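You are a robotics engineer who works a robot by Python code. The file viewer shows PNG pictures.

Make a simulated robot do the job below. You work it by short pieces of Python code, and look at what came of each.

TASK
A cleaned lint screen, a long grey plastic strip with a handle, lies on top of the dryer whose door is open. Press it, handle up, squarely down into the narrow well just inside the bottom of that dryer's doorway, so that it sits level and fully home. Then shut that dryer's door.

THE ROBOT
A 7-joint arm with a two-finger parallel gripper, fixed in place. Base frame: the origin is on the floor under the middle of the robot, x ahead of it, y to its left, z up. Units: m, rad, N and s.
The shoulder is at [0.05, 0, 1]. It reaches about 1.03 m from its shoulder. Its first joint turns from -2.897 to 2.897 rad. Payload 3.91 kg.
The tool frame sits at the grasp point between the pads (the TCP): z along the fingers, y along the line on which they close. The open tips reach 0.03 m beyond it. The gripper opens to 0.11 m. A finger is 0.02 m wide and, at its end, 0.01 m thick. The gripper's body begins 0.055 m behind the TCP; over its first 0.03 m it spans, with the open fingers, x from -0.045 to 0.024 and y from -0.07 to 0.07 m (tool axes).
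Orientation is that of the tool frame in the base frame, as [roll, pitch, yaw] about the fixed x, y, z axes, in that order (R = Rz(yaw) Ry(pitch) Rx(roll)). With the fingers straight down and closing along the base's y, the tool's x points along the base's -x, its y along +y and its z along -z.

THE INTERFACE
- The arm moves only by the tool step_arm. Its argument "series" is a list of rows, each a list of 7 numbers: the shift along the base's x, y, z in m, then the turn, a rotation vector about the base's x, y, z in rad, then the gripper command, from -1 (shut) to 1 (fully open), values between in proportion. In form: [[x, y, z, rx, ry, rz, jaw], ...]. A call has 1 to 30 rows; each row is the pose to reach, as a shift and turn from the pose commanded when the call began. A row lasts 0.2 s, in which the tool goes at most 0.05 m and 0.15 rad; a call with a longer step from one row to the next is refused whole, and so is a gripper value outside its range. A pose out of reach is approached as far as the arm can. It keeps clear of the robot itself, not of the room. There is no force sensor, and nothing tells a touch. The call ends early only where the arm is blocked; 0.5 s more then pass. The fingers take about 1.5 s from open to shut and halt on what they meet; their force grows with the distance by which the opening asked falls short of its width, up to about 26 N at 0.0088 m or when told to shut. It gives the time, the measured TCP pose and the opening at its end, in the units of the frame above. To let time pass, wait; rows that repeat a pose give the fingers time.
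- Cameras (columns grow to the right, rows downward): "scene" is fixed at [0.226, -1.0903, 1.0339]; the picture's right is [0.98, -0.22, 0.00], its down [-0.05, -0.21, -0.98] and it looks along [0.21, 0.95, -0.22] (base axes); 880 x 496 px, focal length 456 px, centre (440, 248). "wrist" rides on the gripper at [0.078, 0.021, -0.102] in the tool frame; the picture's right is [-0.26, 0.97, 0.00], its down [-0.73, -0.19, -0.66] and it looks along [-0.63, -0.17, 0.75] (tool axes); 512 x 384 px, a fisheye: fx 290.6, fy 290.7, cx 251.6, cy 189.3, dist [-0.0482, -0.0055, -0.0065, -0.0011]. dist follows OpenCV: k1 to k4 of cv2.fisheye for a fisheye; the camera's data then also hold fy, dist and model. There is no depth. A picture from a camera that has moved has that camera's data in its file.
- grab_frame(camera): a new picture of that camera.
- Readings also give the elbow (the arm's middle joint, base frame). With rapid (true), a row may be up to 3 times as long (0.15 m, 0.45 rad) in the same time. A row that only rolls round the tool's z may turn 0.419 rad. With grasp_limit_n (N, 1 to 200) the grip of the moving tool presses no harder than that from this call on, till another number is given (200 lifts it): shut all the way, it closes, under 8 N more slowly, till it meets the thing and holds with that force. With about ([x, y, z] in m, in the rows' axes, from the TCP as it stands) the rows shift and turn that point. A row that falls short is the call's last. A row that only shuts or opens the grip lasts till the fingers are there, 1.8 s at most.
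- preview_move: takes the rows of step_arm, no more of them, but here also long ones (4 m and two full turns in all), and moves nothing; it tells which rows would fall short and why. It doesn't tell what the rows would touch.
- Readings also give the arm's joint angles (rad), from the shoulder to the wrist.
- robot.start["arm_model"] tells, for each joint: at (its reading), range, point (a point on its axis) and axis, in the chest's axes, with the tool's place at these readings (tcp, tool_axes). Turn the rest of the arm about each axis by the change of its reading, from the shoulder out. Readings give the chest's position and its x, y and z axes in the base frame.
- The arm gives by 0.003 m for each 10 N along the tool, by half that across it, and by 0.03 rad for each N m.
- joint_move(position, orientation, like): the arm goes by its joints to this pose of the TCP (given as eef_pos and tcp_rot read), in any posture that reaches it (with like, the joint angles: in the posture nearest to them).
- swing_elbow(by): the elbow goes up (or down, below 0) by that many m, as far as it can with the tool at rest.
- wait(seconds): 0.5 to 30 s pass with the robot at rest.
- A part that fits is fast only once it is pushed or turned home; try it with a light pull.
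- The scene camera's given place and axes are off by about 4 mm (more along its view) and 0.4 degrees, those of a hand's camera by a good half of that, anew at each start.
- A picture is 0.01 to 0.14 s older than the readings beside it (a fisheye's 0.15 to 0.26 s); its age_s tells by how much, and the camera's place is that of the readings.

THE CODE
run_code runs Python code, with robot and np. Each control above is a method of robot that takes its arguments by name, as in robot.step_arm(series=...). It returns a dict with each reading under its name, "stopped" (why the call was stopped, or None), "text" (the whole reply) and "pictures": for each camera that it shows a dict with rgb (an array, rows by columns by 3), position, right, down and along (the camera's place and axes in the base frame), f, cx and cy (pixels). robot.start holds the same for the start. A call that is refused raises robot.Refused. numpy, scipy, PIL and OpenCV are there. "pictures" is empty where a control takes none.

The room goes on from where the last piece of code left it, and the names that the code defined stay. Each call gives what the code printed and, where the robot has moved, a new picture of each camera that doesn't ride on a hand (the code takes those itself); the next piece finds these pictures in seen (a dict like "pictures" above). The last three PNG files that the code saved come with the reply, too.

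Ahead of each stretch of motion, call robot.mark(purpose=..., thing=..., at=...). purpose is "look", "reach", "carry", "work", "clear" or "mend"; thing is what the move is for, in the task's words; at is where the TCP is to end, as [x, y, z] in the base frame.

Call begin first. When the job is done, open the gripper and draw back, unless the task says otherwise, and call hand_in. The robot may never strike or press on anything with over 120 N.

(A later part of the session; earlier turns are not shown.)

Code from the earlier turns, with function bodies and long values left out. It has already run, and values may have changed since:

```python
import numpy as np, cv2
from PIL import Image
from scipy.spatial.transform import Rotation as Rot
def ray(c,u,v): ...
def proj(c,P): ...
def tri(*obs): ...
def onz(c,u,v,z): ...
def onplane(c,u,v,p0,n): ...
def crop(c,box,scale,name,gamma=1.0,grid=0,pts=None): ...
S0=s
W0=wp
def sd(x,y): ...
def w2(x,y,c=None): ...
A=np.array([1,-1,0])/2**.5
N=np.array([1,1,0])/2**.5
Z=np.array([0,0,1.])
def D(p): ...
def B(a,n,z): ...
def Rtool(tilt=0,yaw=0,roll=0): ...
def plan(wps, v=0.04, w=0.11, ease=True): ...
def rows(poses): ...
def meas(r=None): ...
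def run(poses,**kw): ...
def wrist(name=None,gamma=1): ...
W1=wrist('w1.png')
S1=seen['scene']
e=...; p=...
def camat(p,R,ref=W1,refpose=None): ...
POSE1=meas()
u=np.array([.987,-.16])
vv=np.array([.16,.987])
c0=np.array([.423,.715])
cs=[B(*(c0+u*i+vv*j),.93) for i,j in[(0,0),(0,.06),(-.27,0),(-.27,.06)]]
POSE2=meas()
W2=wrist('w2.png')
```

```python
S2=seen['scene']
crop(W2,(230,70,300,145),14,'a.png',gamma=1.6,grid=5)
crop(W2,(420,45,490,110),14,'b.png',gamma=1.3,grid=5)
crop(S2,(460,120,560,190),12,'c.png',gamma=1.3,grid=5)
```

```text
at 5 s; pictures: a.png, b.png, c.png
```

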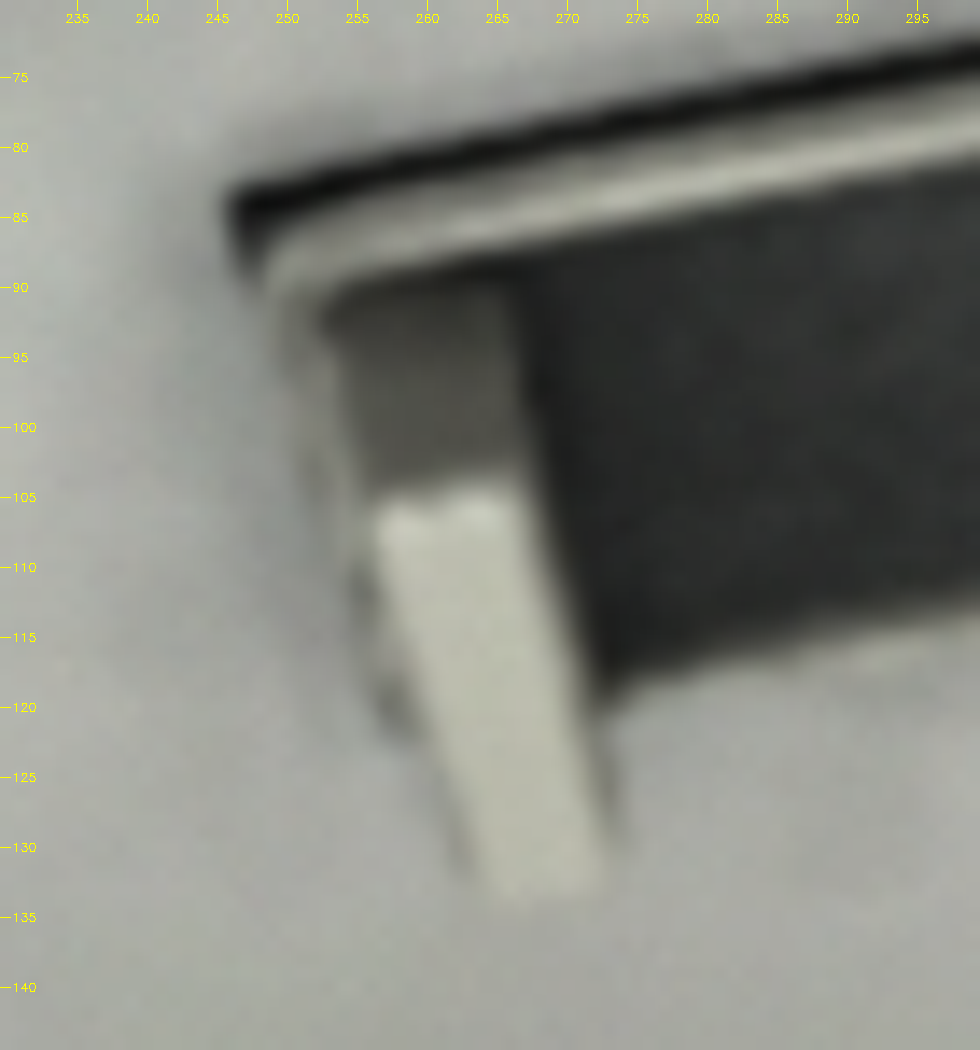

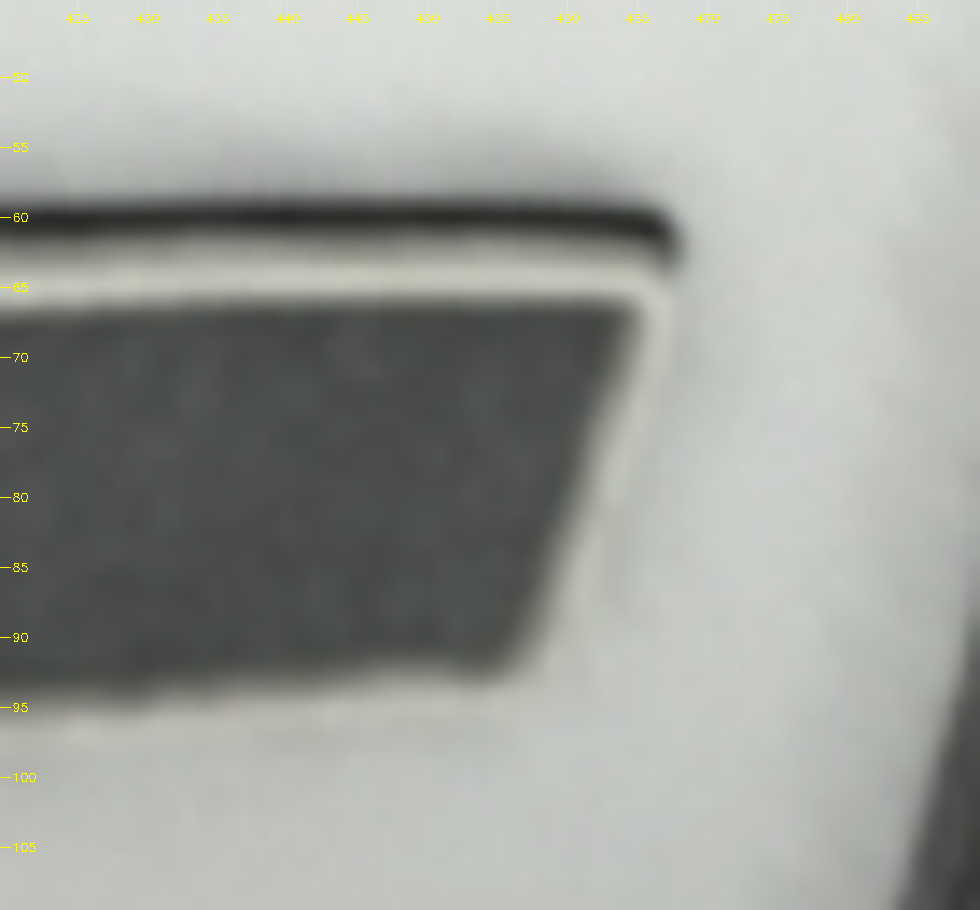

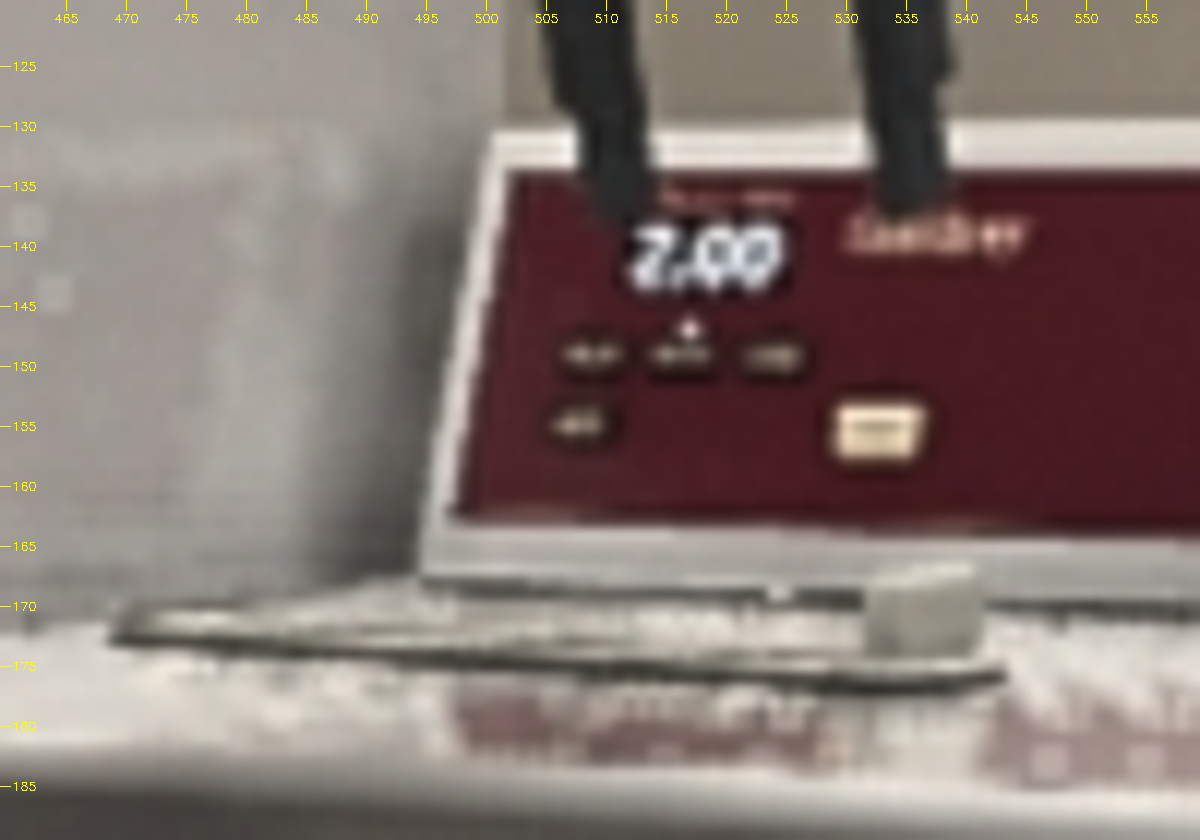

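```python
print(POSE2[1].inv().apply(W2['position']-POSE2[0]),[POSE2[1].inv().apply(W2[k]) for k in('right','down','along')])
print([POSE1[1].inv().apply(W1[k]) for k in('right','down','along')])
for o in ([(W1,315.5,210),(W2,245.8,83.2)],[(W0,505.7,162.3),(W2,245.8,83.2)],[(W0,505.7,162.3),(W1,315.5,210),(W2,245.8,83.2)],[(S0,534,177.5),(W2,245.8,83.2)]):
    p,e=tri(*o);print(D(p),e)
print('sticker',[ (D(p),e) for p,e in [tri((W1,188.5,188.7),(W2,39,93))]])
print('left corner',[ (D(p),e) for p,e in [tri((S0,468.5,173.3),(W2,467.5,59.5))]])
for z in (.925,.93,.935):
    a=D(onz(W2,245.8,83.2,z));b=D(onz(W2,467.5,59.5,z));c=D(onz(W2,257,122.5,z+.003))
    print(z,a,b,c,np.linalg.norm(a-b),np.degrees(np.arctan2(*(a-b)[[1,0]])),np.linalg.norm((a-c)[:2]))
    print('  mesh',[D(onz(W2,*q,z+.008)) for q in [(252.5,90.5),(465.3,66),(457,93.3),(273,119)]])
    print('  handle top',[D(onz(W2,*q,z+.03)) for q in [(256,105.5),(267,103.5),(264,134.5),(273,133)]])
print('handle front top',[ (D(p),e) for p,e in [tri((S0,533,168.3),(W2,261.5,104.5))]])
print('handle back top',[ (D(p),e) for p,e in [tri((S0,540,166.5),(W2,268.5,134))]])
p,R=POSE2
tips=[p+R.apply([x,y,.03]) for x in(-.01,.01) for y in(-.0352,.0352,-.0452,.0452)]
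crop(W2,(140,90,360,200),6,'a.png',grid=10,pts=tips,gamma=.7)
crop(S2,(490,100,560,150),12,'b.png',grid=10,pts=tips,gamma=.7)
```

```text
[ 0.0783  0.0191 -0.1016] [array([-0.2584,  0.9661, -0.0002]), array([-0.7298, -0.1954, -0.6552]), array([-0.633 , -0.1691,  0.7554])]
[array([-0.2564,  0.9665, -0.0011]), array([-0.7308, -0.1945, -0.6543]), array([-0.6327, -0.167 ,  0.7562])]
[0.423  0.7335 0.9154] [0.0001, 0.0001]
[0.4204 0.7286 0.9201] [0.0013, 0.0013]
[0.4214 0.7297 0.9189] [0.0022, 0.0019, 0.0009]
[0.4217 0.7207 0.9359] [0.0045, 0.0045]
sticker [(array([0.6126, 0.6119, 0.9181]), [0.0001, 0.0001])]
left corner [(array([0.1821, 0.7565, 0.9406]), [0.0019, 0.0019])]
0.925 [0.4203 0.726  0.925 ] [0.1699 0.7722 0.925 ] [0.4311 0.779  0.928 ] 0.254676587138858 -10.465146383532034 0.0541455130090865
  mesh [array([0.4164, 0.7308, 0.933 ]), array([0.1796, 0.7739, 0.933 ]), array([0.1869, 0.8181, 0.933 ]), array([0.4127, 0.7766, 0.933 ])]
  handle top [array([0.4149, 0.7301, 0.955 ]), array([0.4054, 0.7322, 0.955 ]), array([0.423 , 0.7703, 0.955 ]), array([0.4144, 0.7723, 0.955 ])]
0.93 [0.419  0.7221 0.93  ] [0.1745 0.7673 0.93  ] [0.4295 0.7738 0.933 ] 0.2486982634971009 -10.46514638353203 0.05279827919074968
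  mesh [array([0.4151, 0.7266, 0.938 ]), array([0.1841, 0.7687, 0.938 ]), array([0.1913, 0.8118, 0.938 ]), array([0.4116, 0.7714, 0.938 ])]
  handle top [array([0.4135, 0.7255, 0.96  ]), array([0.4043, 0.7276, 0.96  ]), array([0.4214, 0.7645, 0.96  ]), array([0.413 , 0.7666, 0.96  ])]
0.935 [0.4177 0.7182 0.935 ] [0.179  0.7623 0.935 ] [0.4279 0.7686 0.938 ] 0.24271993985534346 -10.465146383532065 0.05145104645466799
  mesh [array([0.4138, 0.7225, 0.943 ]), array([0.1886, 0.7635, 0.943 ]), array([0.1956, 0.8055, 0.943 ]), array([0.4104, 0.7661, 0.943 ])]
  handle top [array([0.4122, 0.7208, 0.965 ]), array([0.4032, 0.7229, 0.965 ]), array([0.4198, 0.7588, 0.965 ]), array([0.4116, 0.7608, 0.965 ])]
handle front top [(array([0.4134, 0.7287, 0.9623]), [0.0054, 0.0054])]
handle back top [(array([0.4214, 0.7654, 0.9657]), [0.0062, 0.0062])]
at 5 s; pictures: a.png, b.png
```

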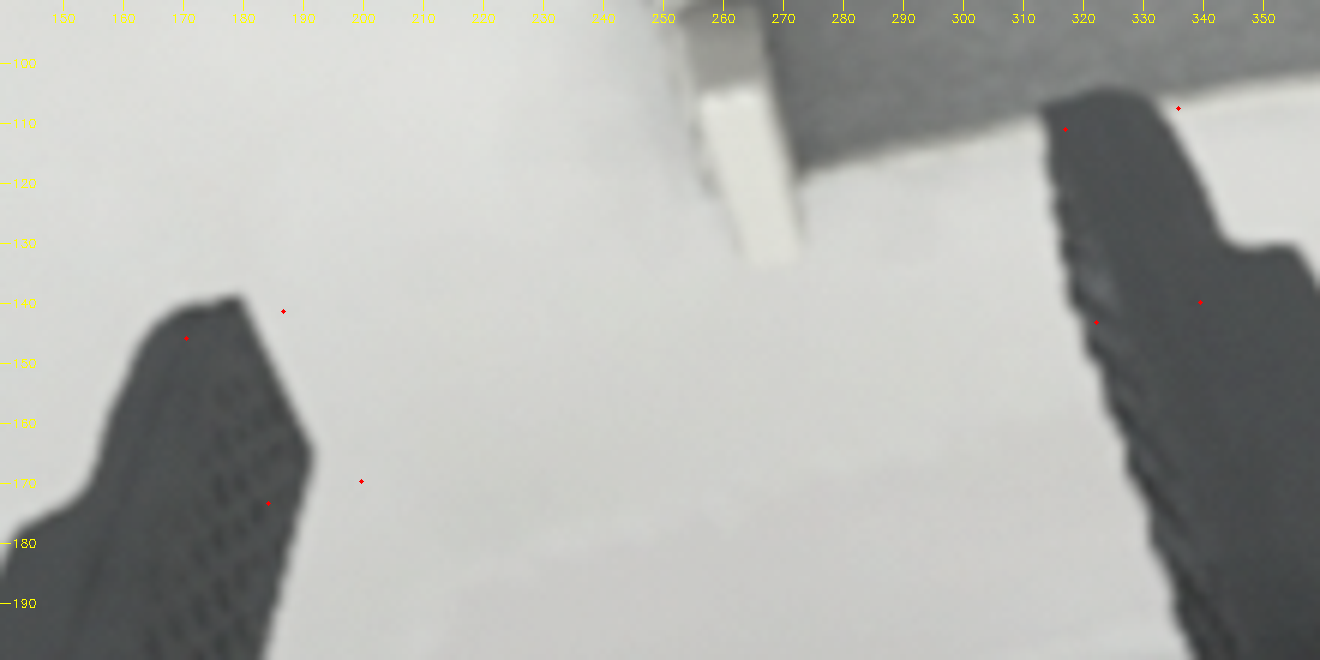

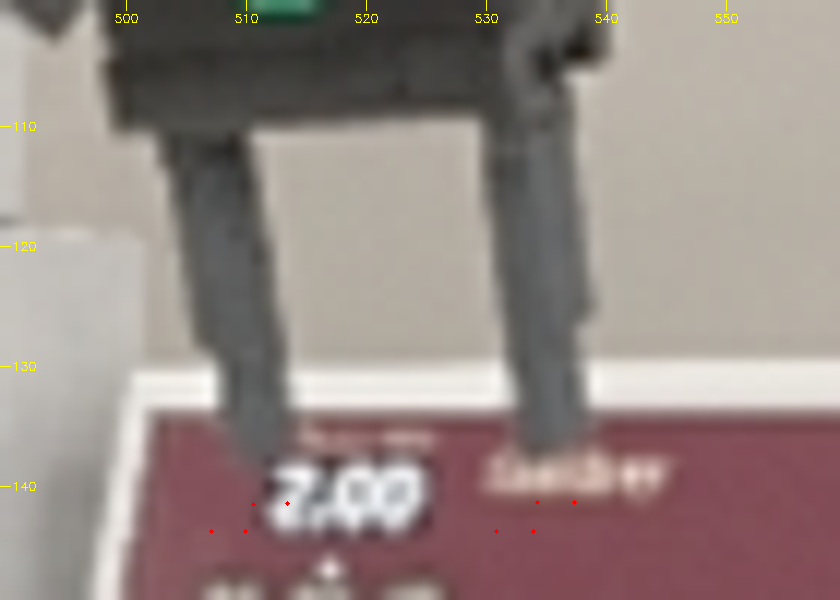

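```python
g=robot.grab_frame(camera='wrist');print({k:v for k,v in g.items() if k!='pictures'})
W2b=g['pictures']['wrist'];print(W2b['position'],W2['position'],W2b['along'],W2['along'])
tips=[p+R.apply([x,y,.03]) for x in(-.01,.01) for y in(-.033,.033)]
crop(W2b,(150,70,350,180),7,'a.png',grid=10,pts=tips,gamma=.7)
p1,R1=POSE1
tips1=[p1+R1.apply([x,y,.03]) for x in(-.01,.01) for y in(-.055,.055)]
crop(W1,(120,90,400,190),5,'b.png',grid=10,pts=tips1,gamma=.7)
crop(S1,(465,85,545,125),16,'c.png',grid=5,pts=tips1,gamma=.7)
```

```text
{'stopped': None, 'text': 'taken', 'taken': ''}
[0.6541 0.1388 1.138 ] [0.6541 0.1388 1.138 ] [ 0.7893  0.3643 -0.4942] [ 0.7893  0.3643 -0.4942]
at 5 s; pictures: a.png, b.png, c.png
```

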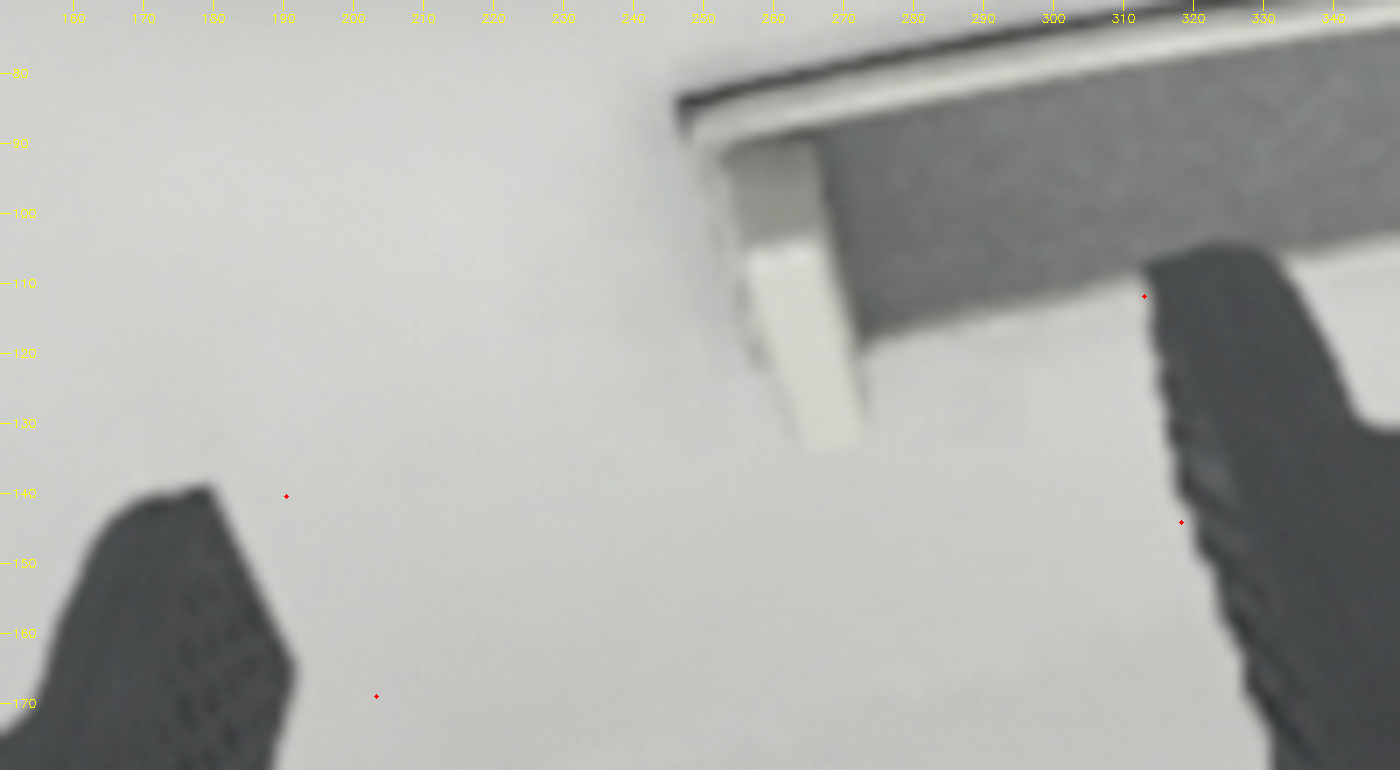

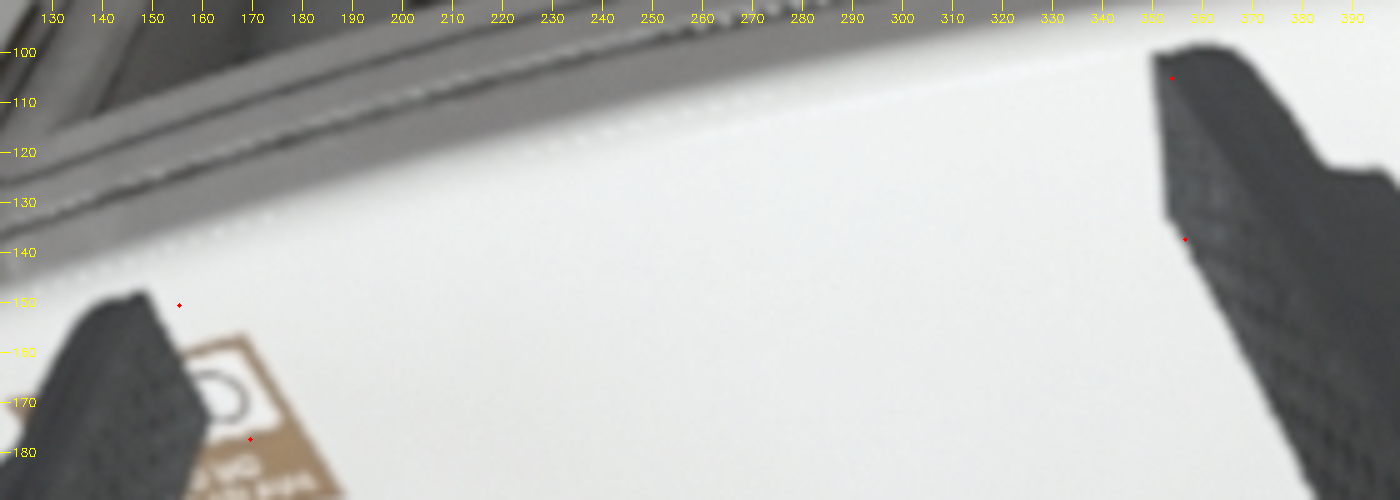

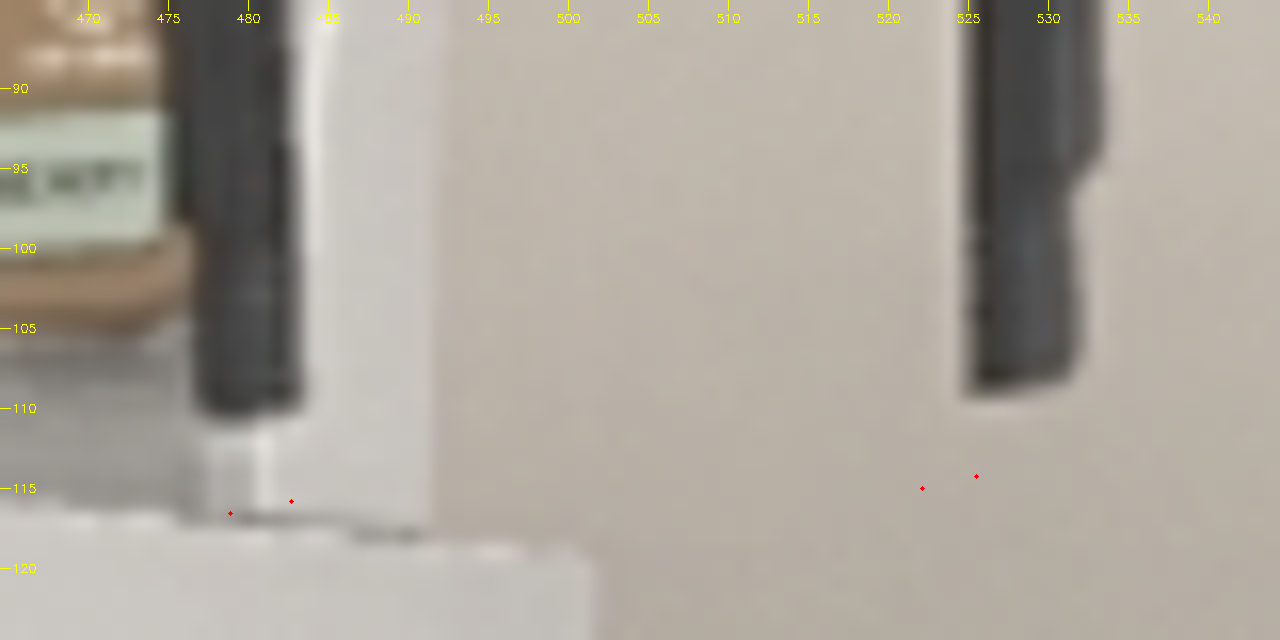

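```python
crop(W1,(80,20,200,140),9,'a.png',grid=10,gamma=.7)
crop(W1,(340,0,500,100),8,'b.png',grid=10,gamma=.7)
a=Image.fromarray(S0['rgb'])
crop(S0,(405,190,455,240),12,'t1.png',grid=5,gamma=.7);crop(S0,(590,205,640,255),12,'t2.png',grid=5,gamma=.7)
Image.fromarray(np.hstack([np.array(Image.open('t1.png')),np.array(Image.open('t2.png'))])).save('c.png')
```

```text
at 5 s; pictures: t1.png, t2.png, c.png
```

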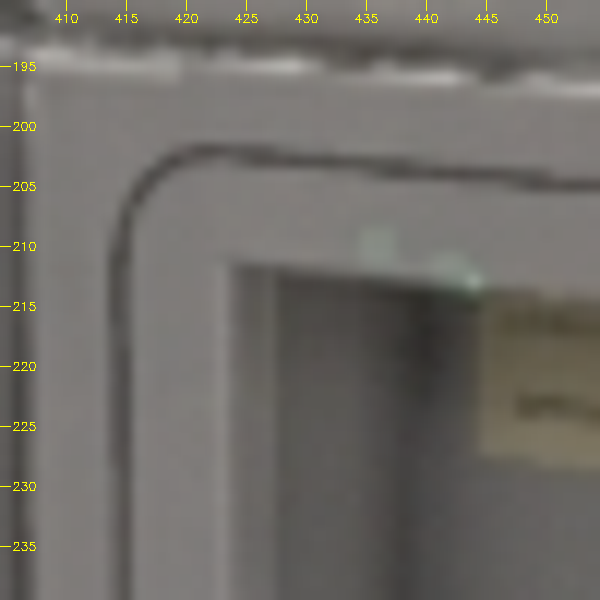

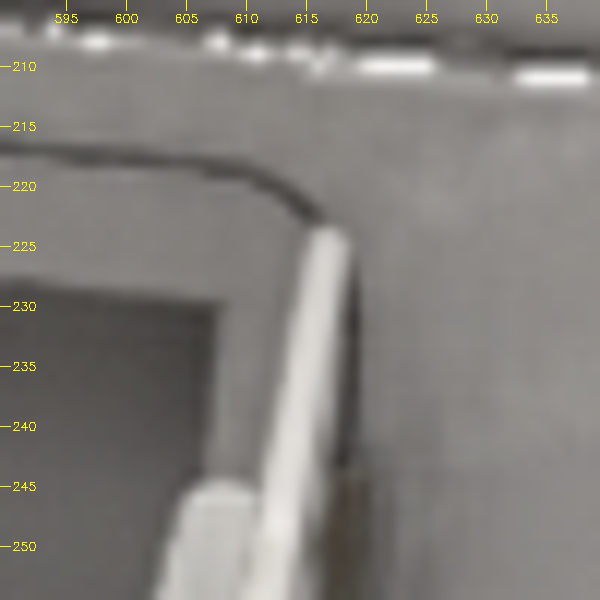

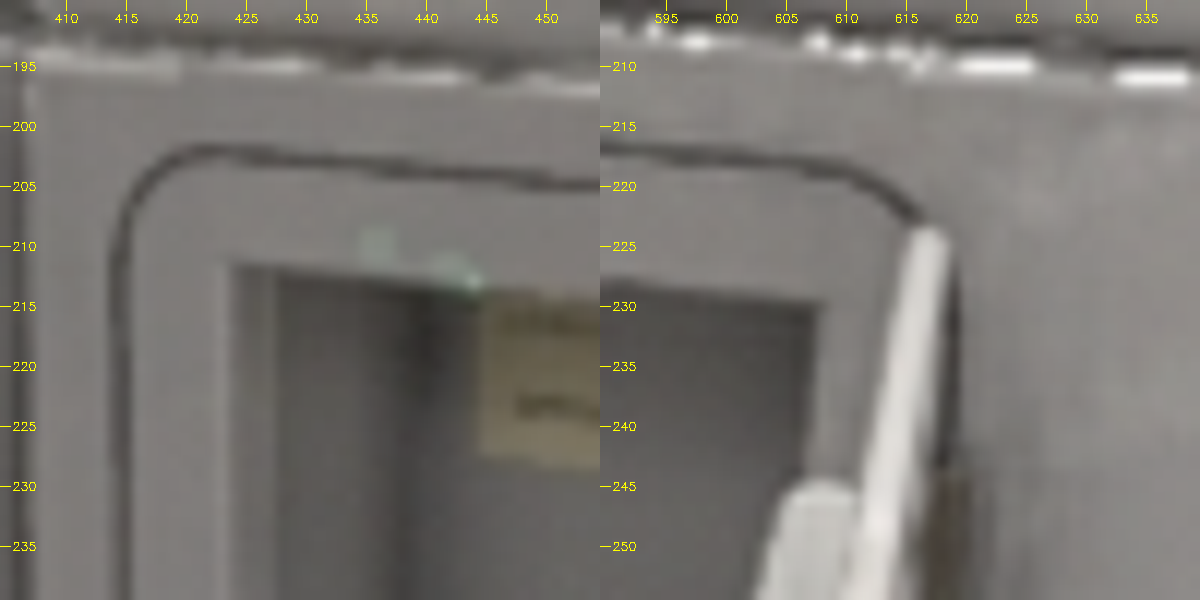

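View /workdir/runs/start0/a.png

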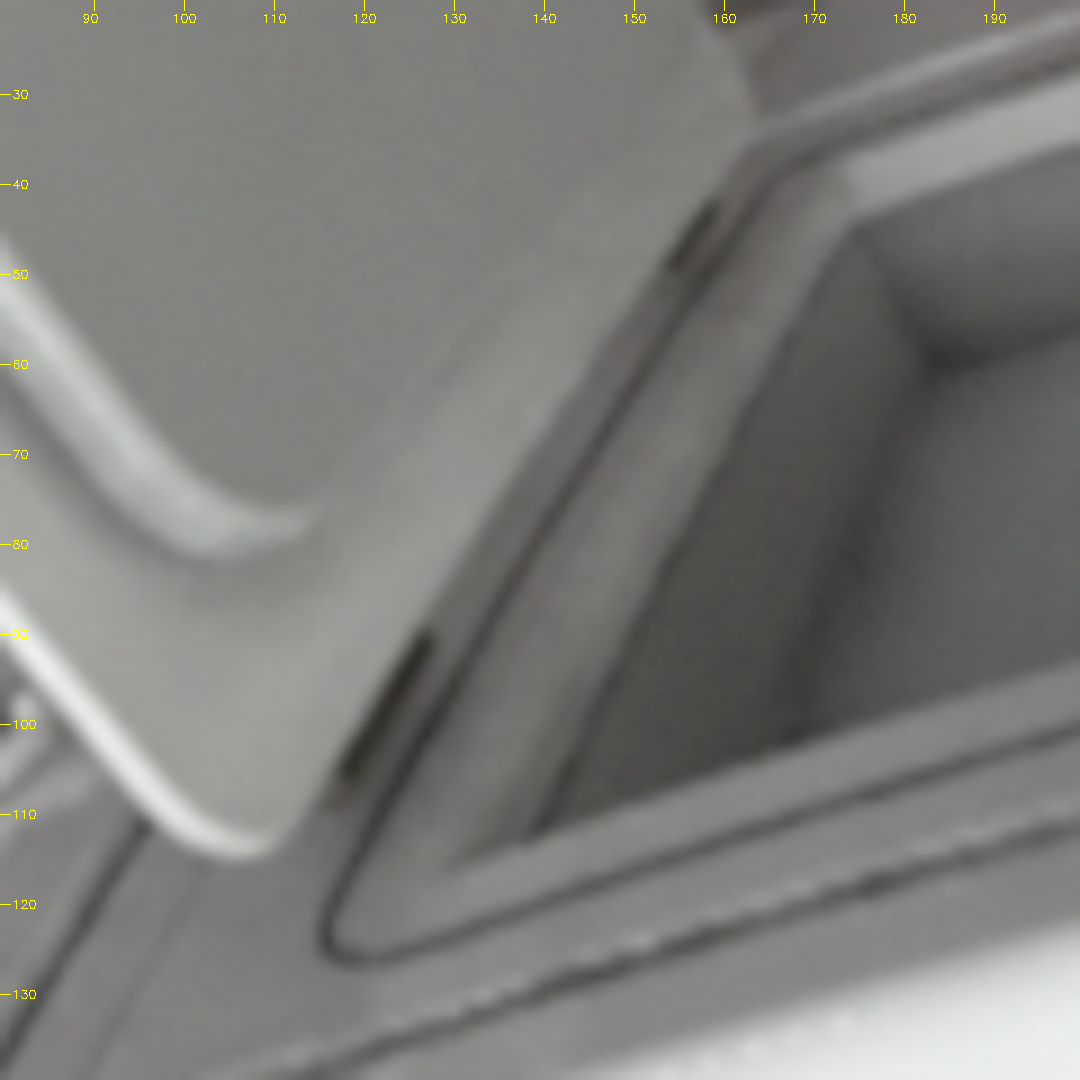

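View /workdir/runs/start0/b.png

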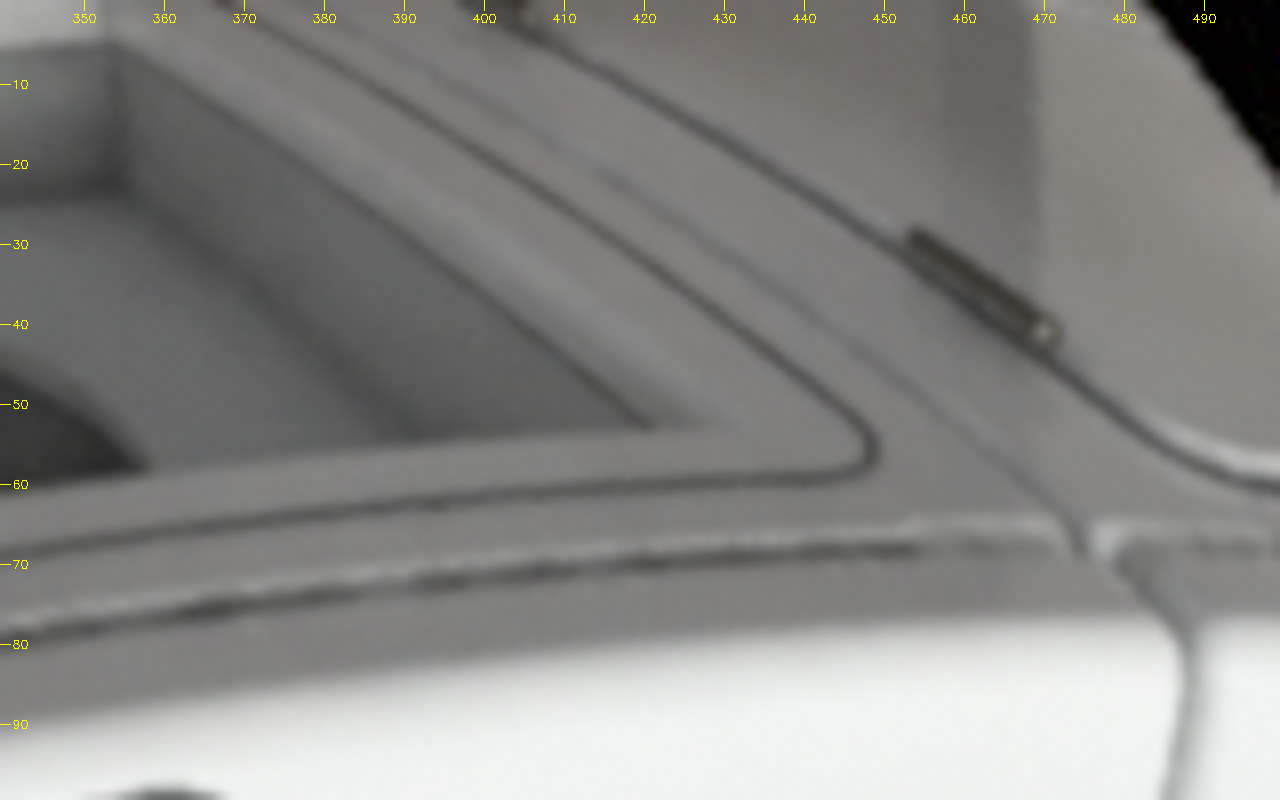

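```python
from scipy.optimize import least_squares
def camR(c): return np.stack([c['right'],c['down'],c['along']],1)
def adj(c,x):
    c=dict(c);M=camR(c);U,_,Vt=np.linalg.svd(M);M=U@Vt
    c['position']=c['position']+M@x[:3];M=M@Rot.from_rotvec(x[3:6]).as_matrix()
    c['right'],c['down'],c['along']=M.T;return c
CAM={'S':S0,'W0':W0,'W1':W1,'W2':W2}
OBS={
 'corner':[('W0',505.7,162.3,1),('W1',315.5,210,.7),('W2',245.8,83.2,.7),('S',534,177.5,1)],
 'cornerL':[('W2',467.5,59.5,.7),('S',468.5,173.3,.7)],
 'sticker':[('W1',188.5,188.7,.7),('W2',39,93,.7)],
 'Lb':[('W1',316.5,29,.7),('W0',412.3,25.3,.7),('S',471,340,.7)],
 'Rb':[('W1',222.3,49.5,.7),('W0',366.7,83,.7),('S',557.5,362.3,.7)],
 'Lf':[('W1',313,9.5,1.5),('W0',400.3,14,1.5),('S',462.3,346.8,2.5)],
 'Rf':[('W1',216.5,31,1.5),('W0',354,73,1.5),('S',551,371,2.5)],
 'TL':[('S',423.5,211.3,.7),('W1',431,53,2)],
 'TR':[('S',607.7,229.7,.7),('W1',127,117.5,2)],
 'grooveTR':[('W1',116.3,125,1.5),('W0',361.5,183.7,1.5),('S',616,222.5,1.5)],
 'grooveTL':[('W1',448,57,1.5),('S',416.5,204.3,1.)],
}
TIPW=[('W1',POSE1,.1101,1,-1,148.7,147.7),('W1',POSE1,.1101,-1,-1,161.3,173.5),('W1',POSE1,.1101,1,1,349.8,100),('W1',POSE1,.1101,-1,1,352.8,133),
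      ('W2',POSE2,.0705,1,-1,179.7,138.7),('W2',POSE2,.0705,-1,-1,191.7,165),('W2',POSE2,.0705,1,1,312.7,107.3),
      ('S',POSE1,.1101,1,-1,524.7,109.6),('S',POSE1,.1101,-1,1,483.5,110.3),('S',POSE2,.0705,1,-1,532.3,138)]
def fit(extra=None):
    names=list(OBS)
    def cams(x): return {k:adj(c,x[6:12] if k=='S' else x[:6]) for k,c in CAM.items()}
    def res(x):
        cs=cams(x);r=[x[:3]/.0025,x[3:6]/.0045,x[6:9]/np.array([.004,.004,.008]),x[9:12]/.007,x[12:15]/.001]
        for i,n in enumerate(names):
            P=x[15+3*i:18+3*i]
            for k,u,v,s in OBS[n]: r.append((proj(cs[k],P)[0]-[u,v])/s)
        for k,(p,R),w,sx,sy,u,v in TIPW:
            P=p+R.apply([sx*(.01+x[12]),sy*(w/2+x[13]),.03+x[14]])
            r.append((proj(cs[k],P)[0]-[u,v])/.8)
        Pn={n:x[15+3*i:18+3*i] for i,n in enumerate(names)}
        for a,b in [('corner','cornerL'),('corner','sticker'),('Lb','Rb'),('TL','TR'),('grooveTL','grooveTR'),('Lf','Rf')]: r.append([(Pn[a][2]-Pn[b][2])/.001])
        if extra: r.append(extra(cs,Pn))
        return np.concatenate(r)
    x0=np.r_[np.zeros(15),np.concatenate([tri(*[(CAM[k],u,v) for k,u,v,s in OBS[n]])[0] for n in names])]
    s=least_squares(res,x0,loss='soft_l1',x_scale=.01)
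    x=s.x;print('cost',s.cost,'wrist',x[:6],'scene',x[6:12],'tip',x[12:15])
    cs=cams(x);Pn={}
    for i,n in enumerate(names):
        P=x[15+3*i:18+3*i];Pn[n]=P;print(n,D(P),[(k,(proj(cs[k],P)[0]-[u,v]).round(1).tolist()) for k,u,v,s_ in OBS[n]])
    print([ (proj(cs[k],p+R.apply([sx*(.01+x[12]),sy*(w/2+x[13]),.03+x[14]]))[0]-[u,v]).round(1).tolist() for k,(p,R),w,sx,sy,u,v in TIPW])
    return x,cs,Pn
X,CS,PN=fit()
zt=PN['corner'][2]
c=CS['W2']
print('handle front top',[ (D(p),e) for p,e in [tri((CS['S'],533,168.3),(c,261.5,104.5))]])
print('handle back top',[ (D(p),e) for p,e in [tri((CS['S'],540,166.5),(c,268.5,134))]])
a=D(onz(c,245.8,83.2,zt));b=D(onz(c,467.5,59.5,zt));cc=D(onz(c,257,122.5,zt+.003))
print(a,b,cc,np.linalg.norm(a-b),np.degrees(np.arctan2(*(a-b)[[1,0]])),np.linalg.norm((a-cc)[:2]))
print('  mesh',[D(onz(c,*q,zt+.008)) for q in [(252.5,90.5),(465.3,66),(457,93.3),(273,119)]])
for h in(.028,.032): print('  handle top',[D(onz(c,*q,zt+h)) for q in [(256,105.5),(267,103.5),(264,134.5),(273,133)]])
```

```text
cost 7.399399996423361 wrist [ 0.0029  0.0014  0.0004 -0.0052  0.0031 -0.0004] scene [-0.0013  0.0007  0.0018 -0.0107 -0.0006 -0.0017] tip [-0.0005  0.0009 -0.    ]
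corner [0.4194 0.7338 0.9214] [('W0', [-0.3, 0.0]), ('W1', [0.1, 0.1]), ('W2', [0.0, -0.1]), ('S', [0.4, 0.0])]
cornerL [0.1623 0.7808 0.9215] [('W2', [-0.1, 0.1]), ('S', [-0.3, -0.0])]
sticker [0.6089 0.6154 0.9213] [('W1', [0.1, 0.0]), ('W2', [-0.1, 0.0])]
Lb [0.2854 0.5956 0.4051] [('W1', [0.2, -0.1]), ('W0', [-0.0, -0.0]), ('S', [0.3, 0.0])]
Rb [0.5689 0.5963 0.4051] [('W1', [0.1, -0.0]), ('W0', [-0.1, 0.3]), ('S', [-0.1, 0.0])]
Lf [0.2864 0.533  0.4064] [('W1', [-0.2, 0.6]), ('W0', [-0.3, -0.5]), ('S', [-0.4, 0.1])]
Rf [0.5677 0.5339 0.4064] [('W1', [-0.2, 0.4]), ('W0', [-0.3, 0.0]), ('S', [-1.2, -0.2])]
TL [0.1631 0.5077 0.8247] [('S', [0.2, 0.0]), ('W1', [1.1, -0.5])]
TR [0.6947 0.5094 0.8247] [('S', [0.1, -0.0]), ('W1', [0.4, -0.4])]
grooveTR [0.7115 0.5058 0.8431] [('W1', [-0.8, -0.3]), ('W0', [1.0, 0.7]), ('S', [-0.5, 0.5])]
grooveTL [0.1381 0.5075 0.8432] [('W1', [0.4, -0.1]), ('S', [0.3, 0.3])]
[[-0.3, 0.2], [0.9, -0.1], [0.1, 1.0], [-0.2, -0.9], [-0.4, -0.2], [0.3, 0.6], [0.0, -0.4], [-0.6, -0.3], [0.0, -0.2], [0.2, 0.3]]
handle front top [(array([0.4101, 0.7428, 0.9485]), [0.0001, 0.0001])]
handle back top [(array([0.418 , 0.7811, 0.9523]), [0.0002, 0.0002])]
[0.4195 0.7339 0.9214] [0.1621 0.7808 0.9214] [0.4306 0.7889 0.9244] 0.26167076729674815 -10.327041731405565 0.05604055778088533
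  mesh [array([0.4155, 0.7391, 0.9294]), array([0.1718, 0.7828, 0.9294]), array([0.179 , 0.8286, 0.9294]), array([0.4117, 0.7865, 0.9294])]
  handle top [array([0.4147, 0.7407, 0.9494]), array([0.4048, 0.7429, 0.9494]), array([0.4231, 0.7828, 0.9494]), array([0.4141, 0.785 , 0.9494])]
  handle top [array([0.4136, 0.7369, 0.9534]), array([0.4039, 0.7391, 0.9534]), array([0.4218, 0.7782, 0.9534]), array([0.413 , 0.7803, 0.9534])]
at 5 s; pictures: none, as the robot has not moved
```

```python
def wristc(name=None,gamma=1):
    c=wrist(name,gamma);return c,adj(c,X[:6])
Rg=Rtool(20,-10.3)
nl=Rot.from_rotvec(Z*np.radians(-10.3)).apply(N); al=Rot.from_rotvec(Z*np.radians(-10.3)).apply(A)
H=B(0.4138,0.7615,0.950)
tip=H+nl*0.001; tip[2]=0.935
Pg=tip-Rg.apply([0,0,.03])
print(D(Pg))
robot.mark(purpose='reach',thing='lint screen handle',at=[float(x) for x in Pg])
r=run(plan([(Pg-Rg.apply([0,0,.032]),Rg,-0.35)],v=0.028))
POSE3=meas()
W3r,W3=wristc('w3.png')
hp=[H+al*i*.005+nl*j*.0215 for i in(-1,1) for j in(-1,1)]
crop(W3,(180,70,330,200),8,'a.png',grid=5,pts=hp,gamma=1.2)
```

```text
[0.4121 0.7524 0.9632]
t 7.2 stopped None D [0.4105 0.7406 0.9937] err [ 0.0004 -0.001   0.0004] rot err [-0.0044 -0.0017  0.0011] w 0.0408 q [-0.159, 0.838, 0.223, 1.011, -0.07, 0.974, -0.295] elbow [0.228  0.3142 1.2511]
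at 7 s; pictures: scene, w3.png, a.png
```

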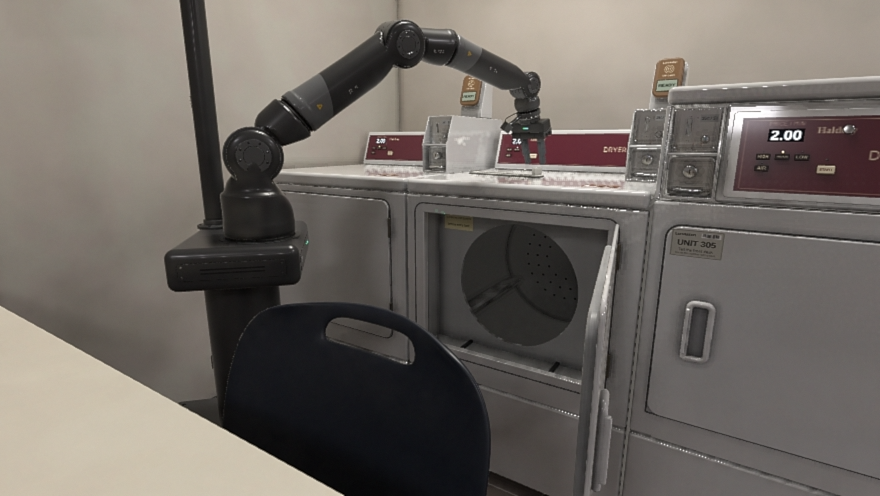

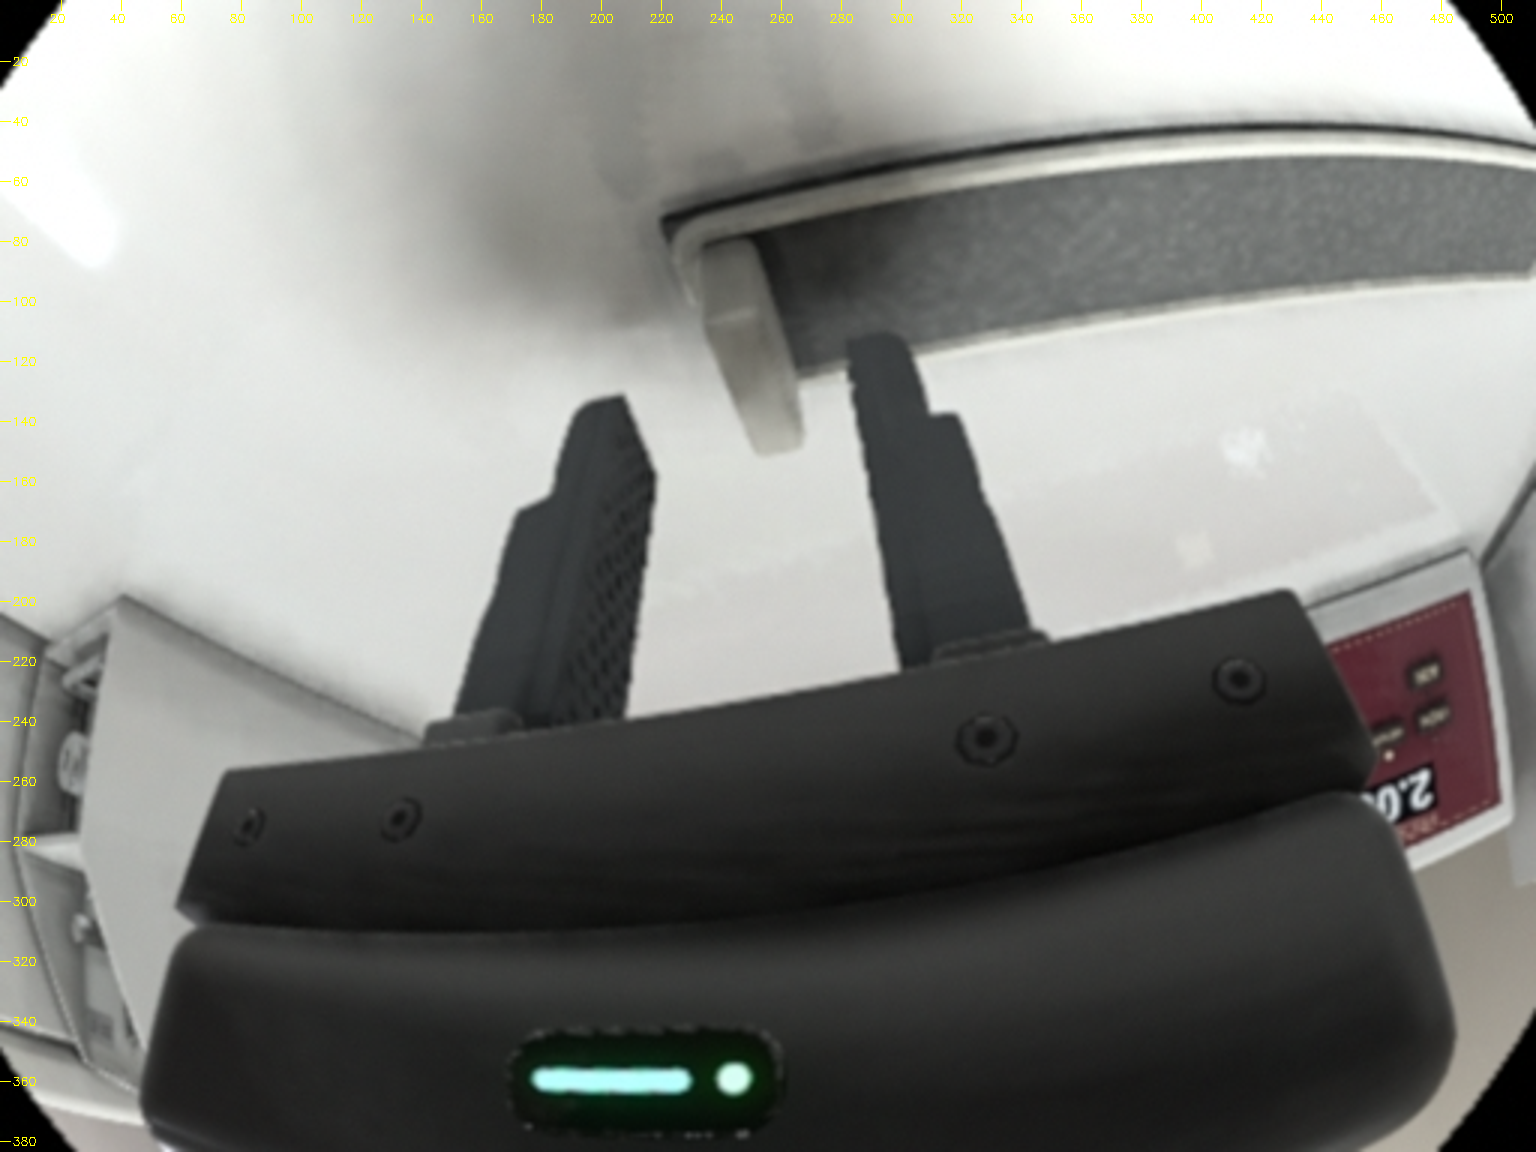

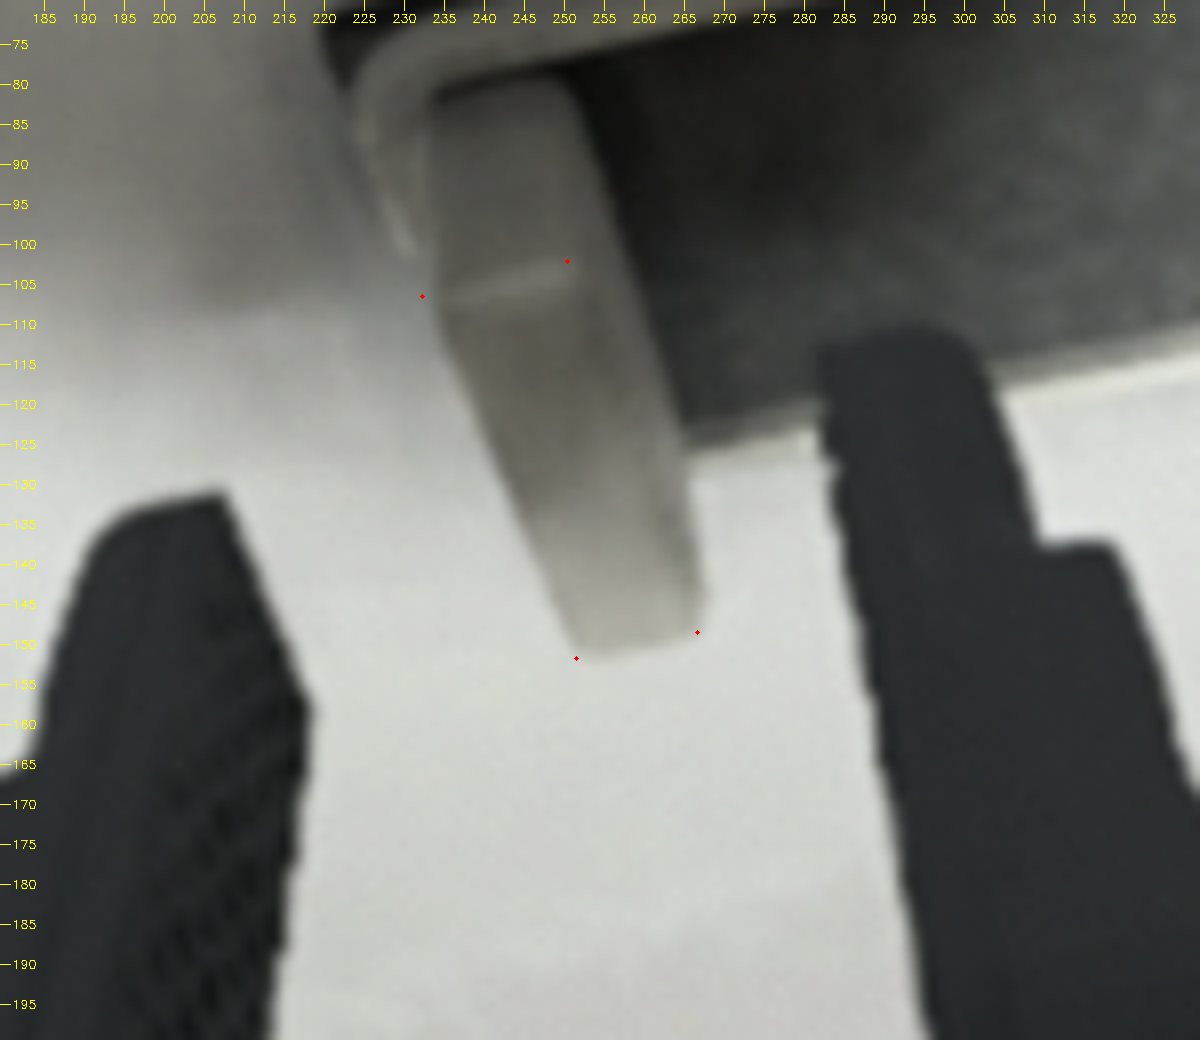

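```python
crop(W3,(205,55,275,135),14,'a.png',grid=5,gamma=.8)
crop(W3,(300,30,420,130),10,'b.png',grid=5,gamma=1.4)
p,e=tri((W3,220,72),(CS['W2'],245.8,83.2));print(D(p),e)
print(D(onz(W3,220,72,.9214)))
# profile across the strip at a few columns
g=W3['rgb'].astype(float).mean(2)
for u in (340,380):
    print(u,[(v,int(g[v,u-2:u+3].mean())) for v in list(range(38,64))+list(range(100,116))])
```

```text
[0.4206 0.7371 0.9174] [0.0, 0.0]
[0.4192 0.7345 0.9214]
340 [(38, 206), (39, 203), (40, 198), (41, 189), (42, 178), (43, 167), (44, 163), (45, 155), (46, 126), (47, 73), (48, 36), (49, 48), (50, 91), (51, 135), (52, 158), (53, 165), (54, 174), (55, 193), (56, 204), (57, 207), (58, 197), (59, 159), (60, 113), (61, 96), (62, 96), (63, 99), (100, 113), (101, 115), (102, 114), (103, 111), (104, 108), (105, 110), (106, 110), (107, 113), (108, 126), (109, 144), (110, 153), (111, 169), (112, 202), (113, 226), (114, 230), (115, 224)]
380 [(38, 215), (39, 208), (40, 205), (41, 193), (42, 146), (43, 82), (44, 59), (45, 88), (46, 137), (47, 178), (48, 193), (49, 201), (50, 221), (51, 239), (52, 245), (53, 238), (54, 201), (55, 140), (56, 111), (57, 112), (58, 116), (59, 119), (60, 122), (61, 124), (62, 122), (63, 119), (100, 110), (101, 117), (102, 135), (103, 151), (104, 161), (105, 187), (106, 219), (107, 232), (108, 228), (109, 221), (110, 219), (111, 221), (112, 221), (113, 224), (114, 225), (115, 227)]
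at 7 s; pictures: a.png, b.png
```

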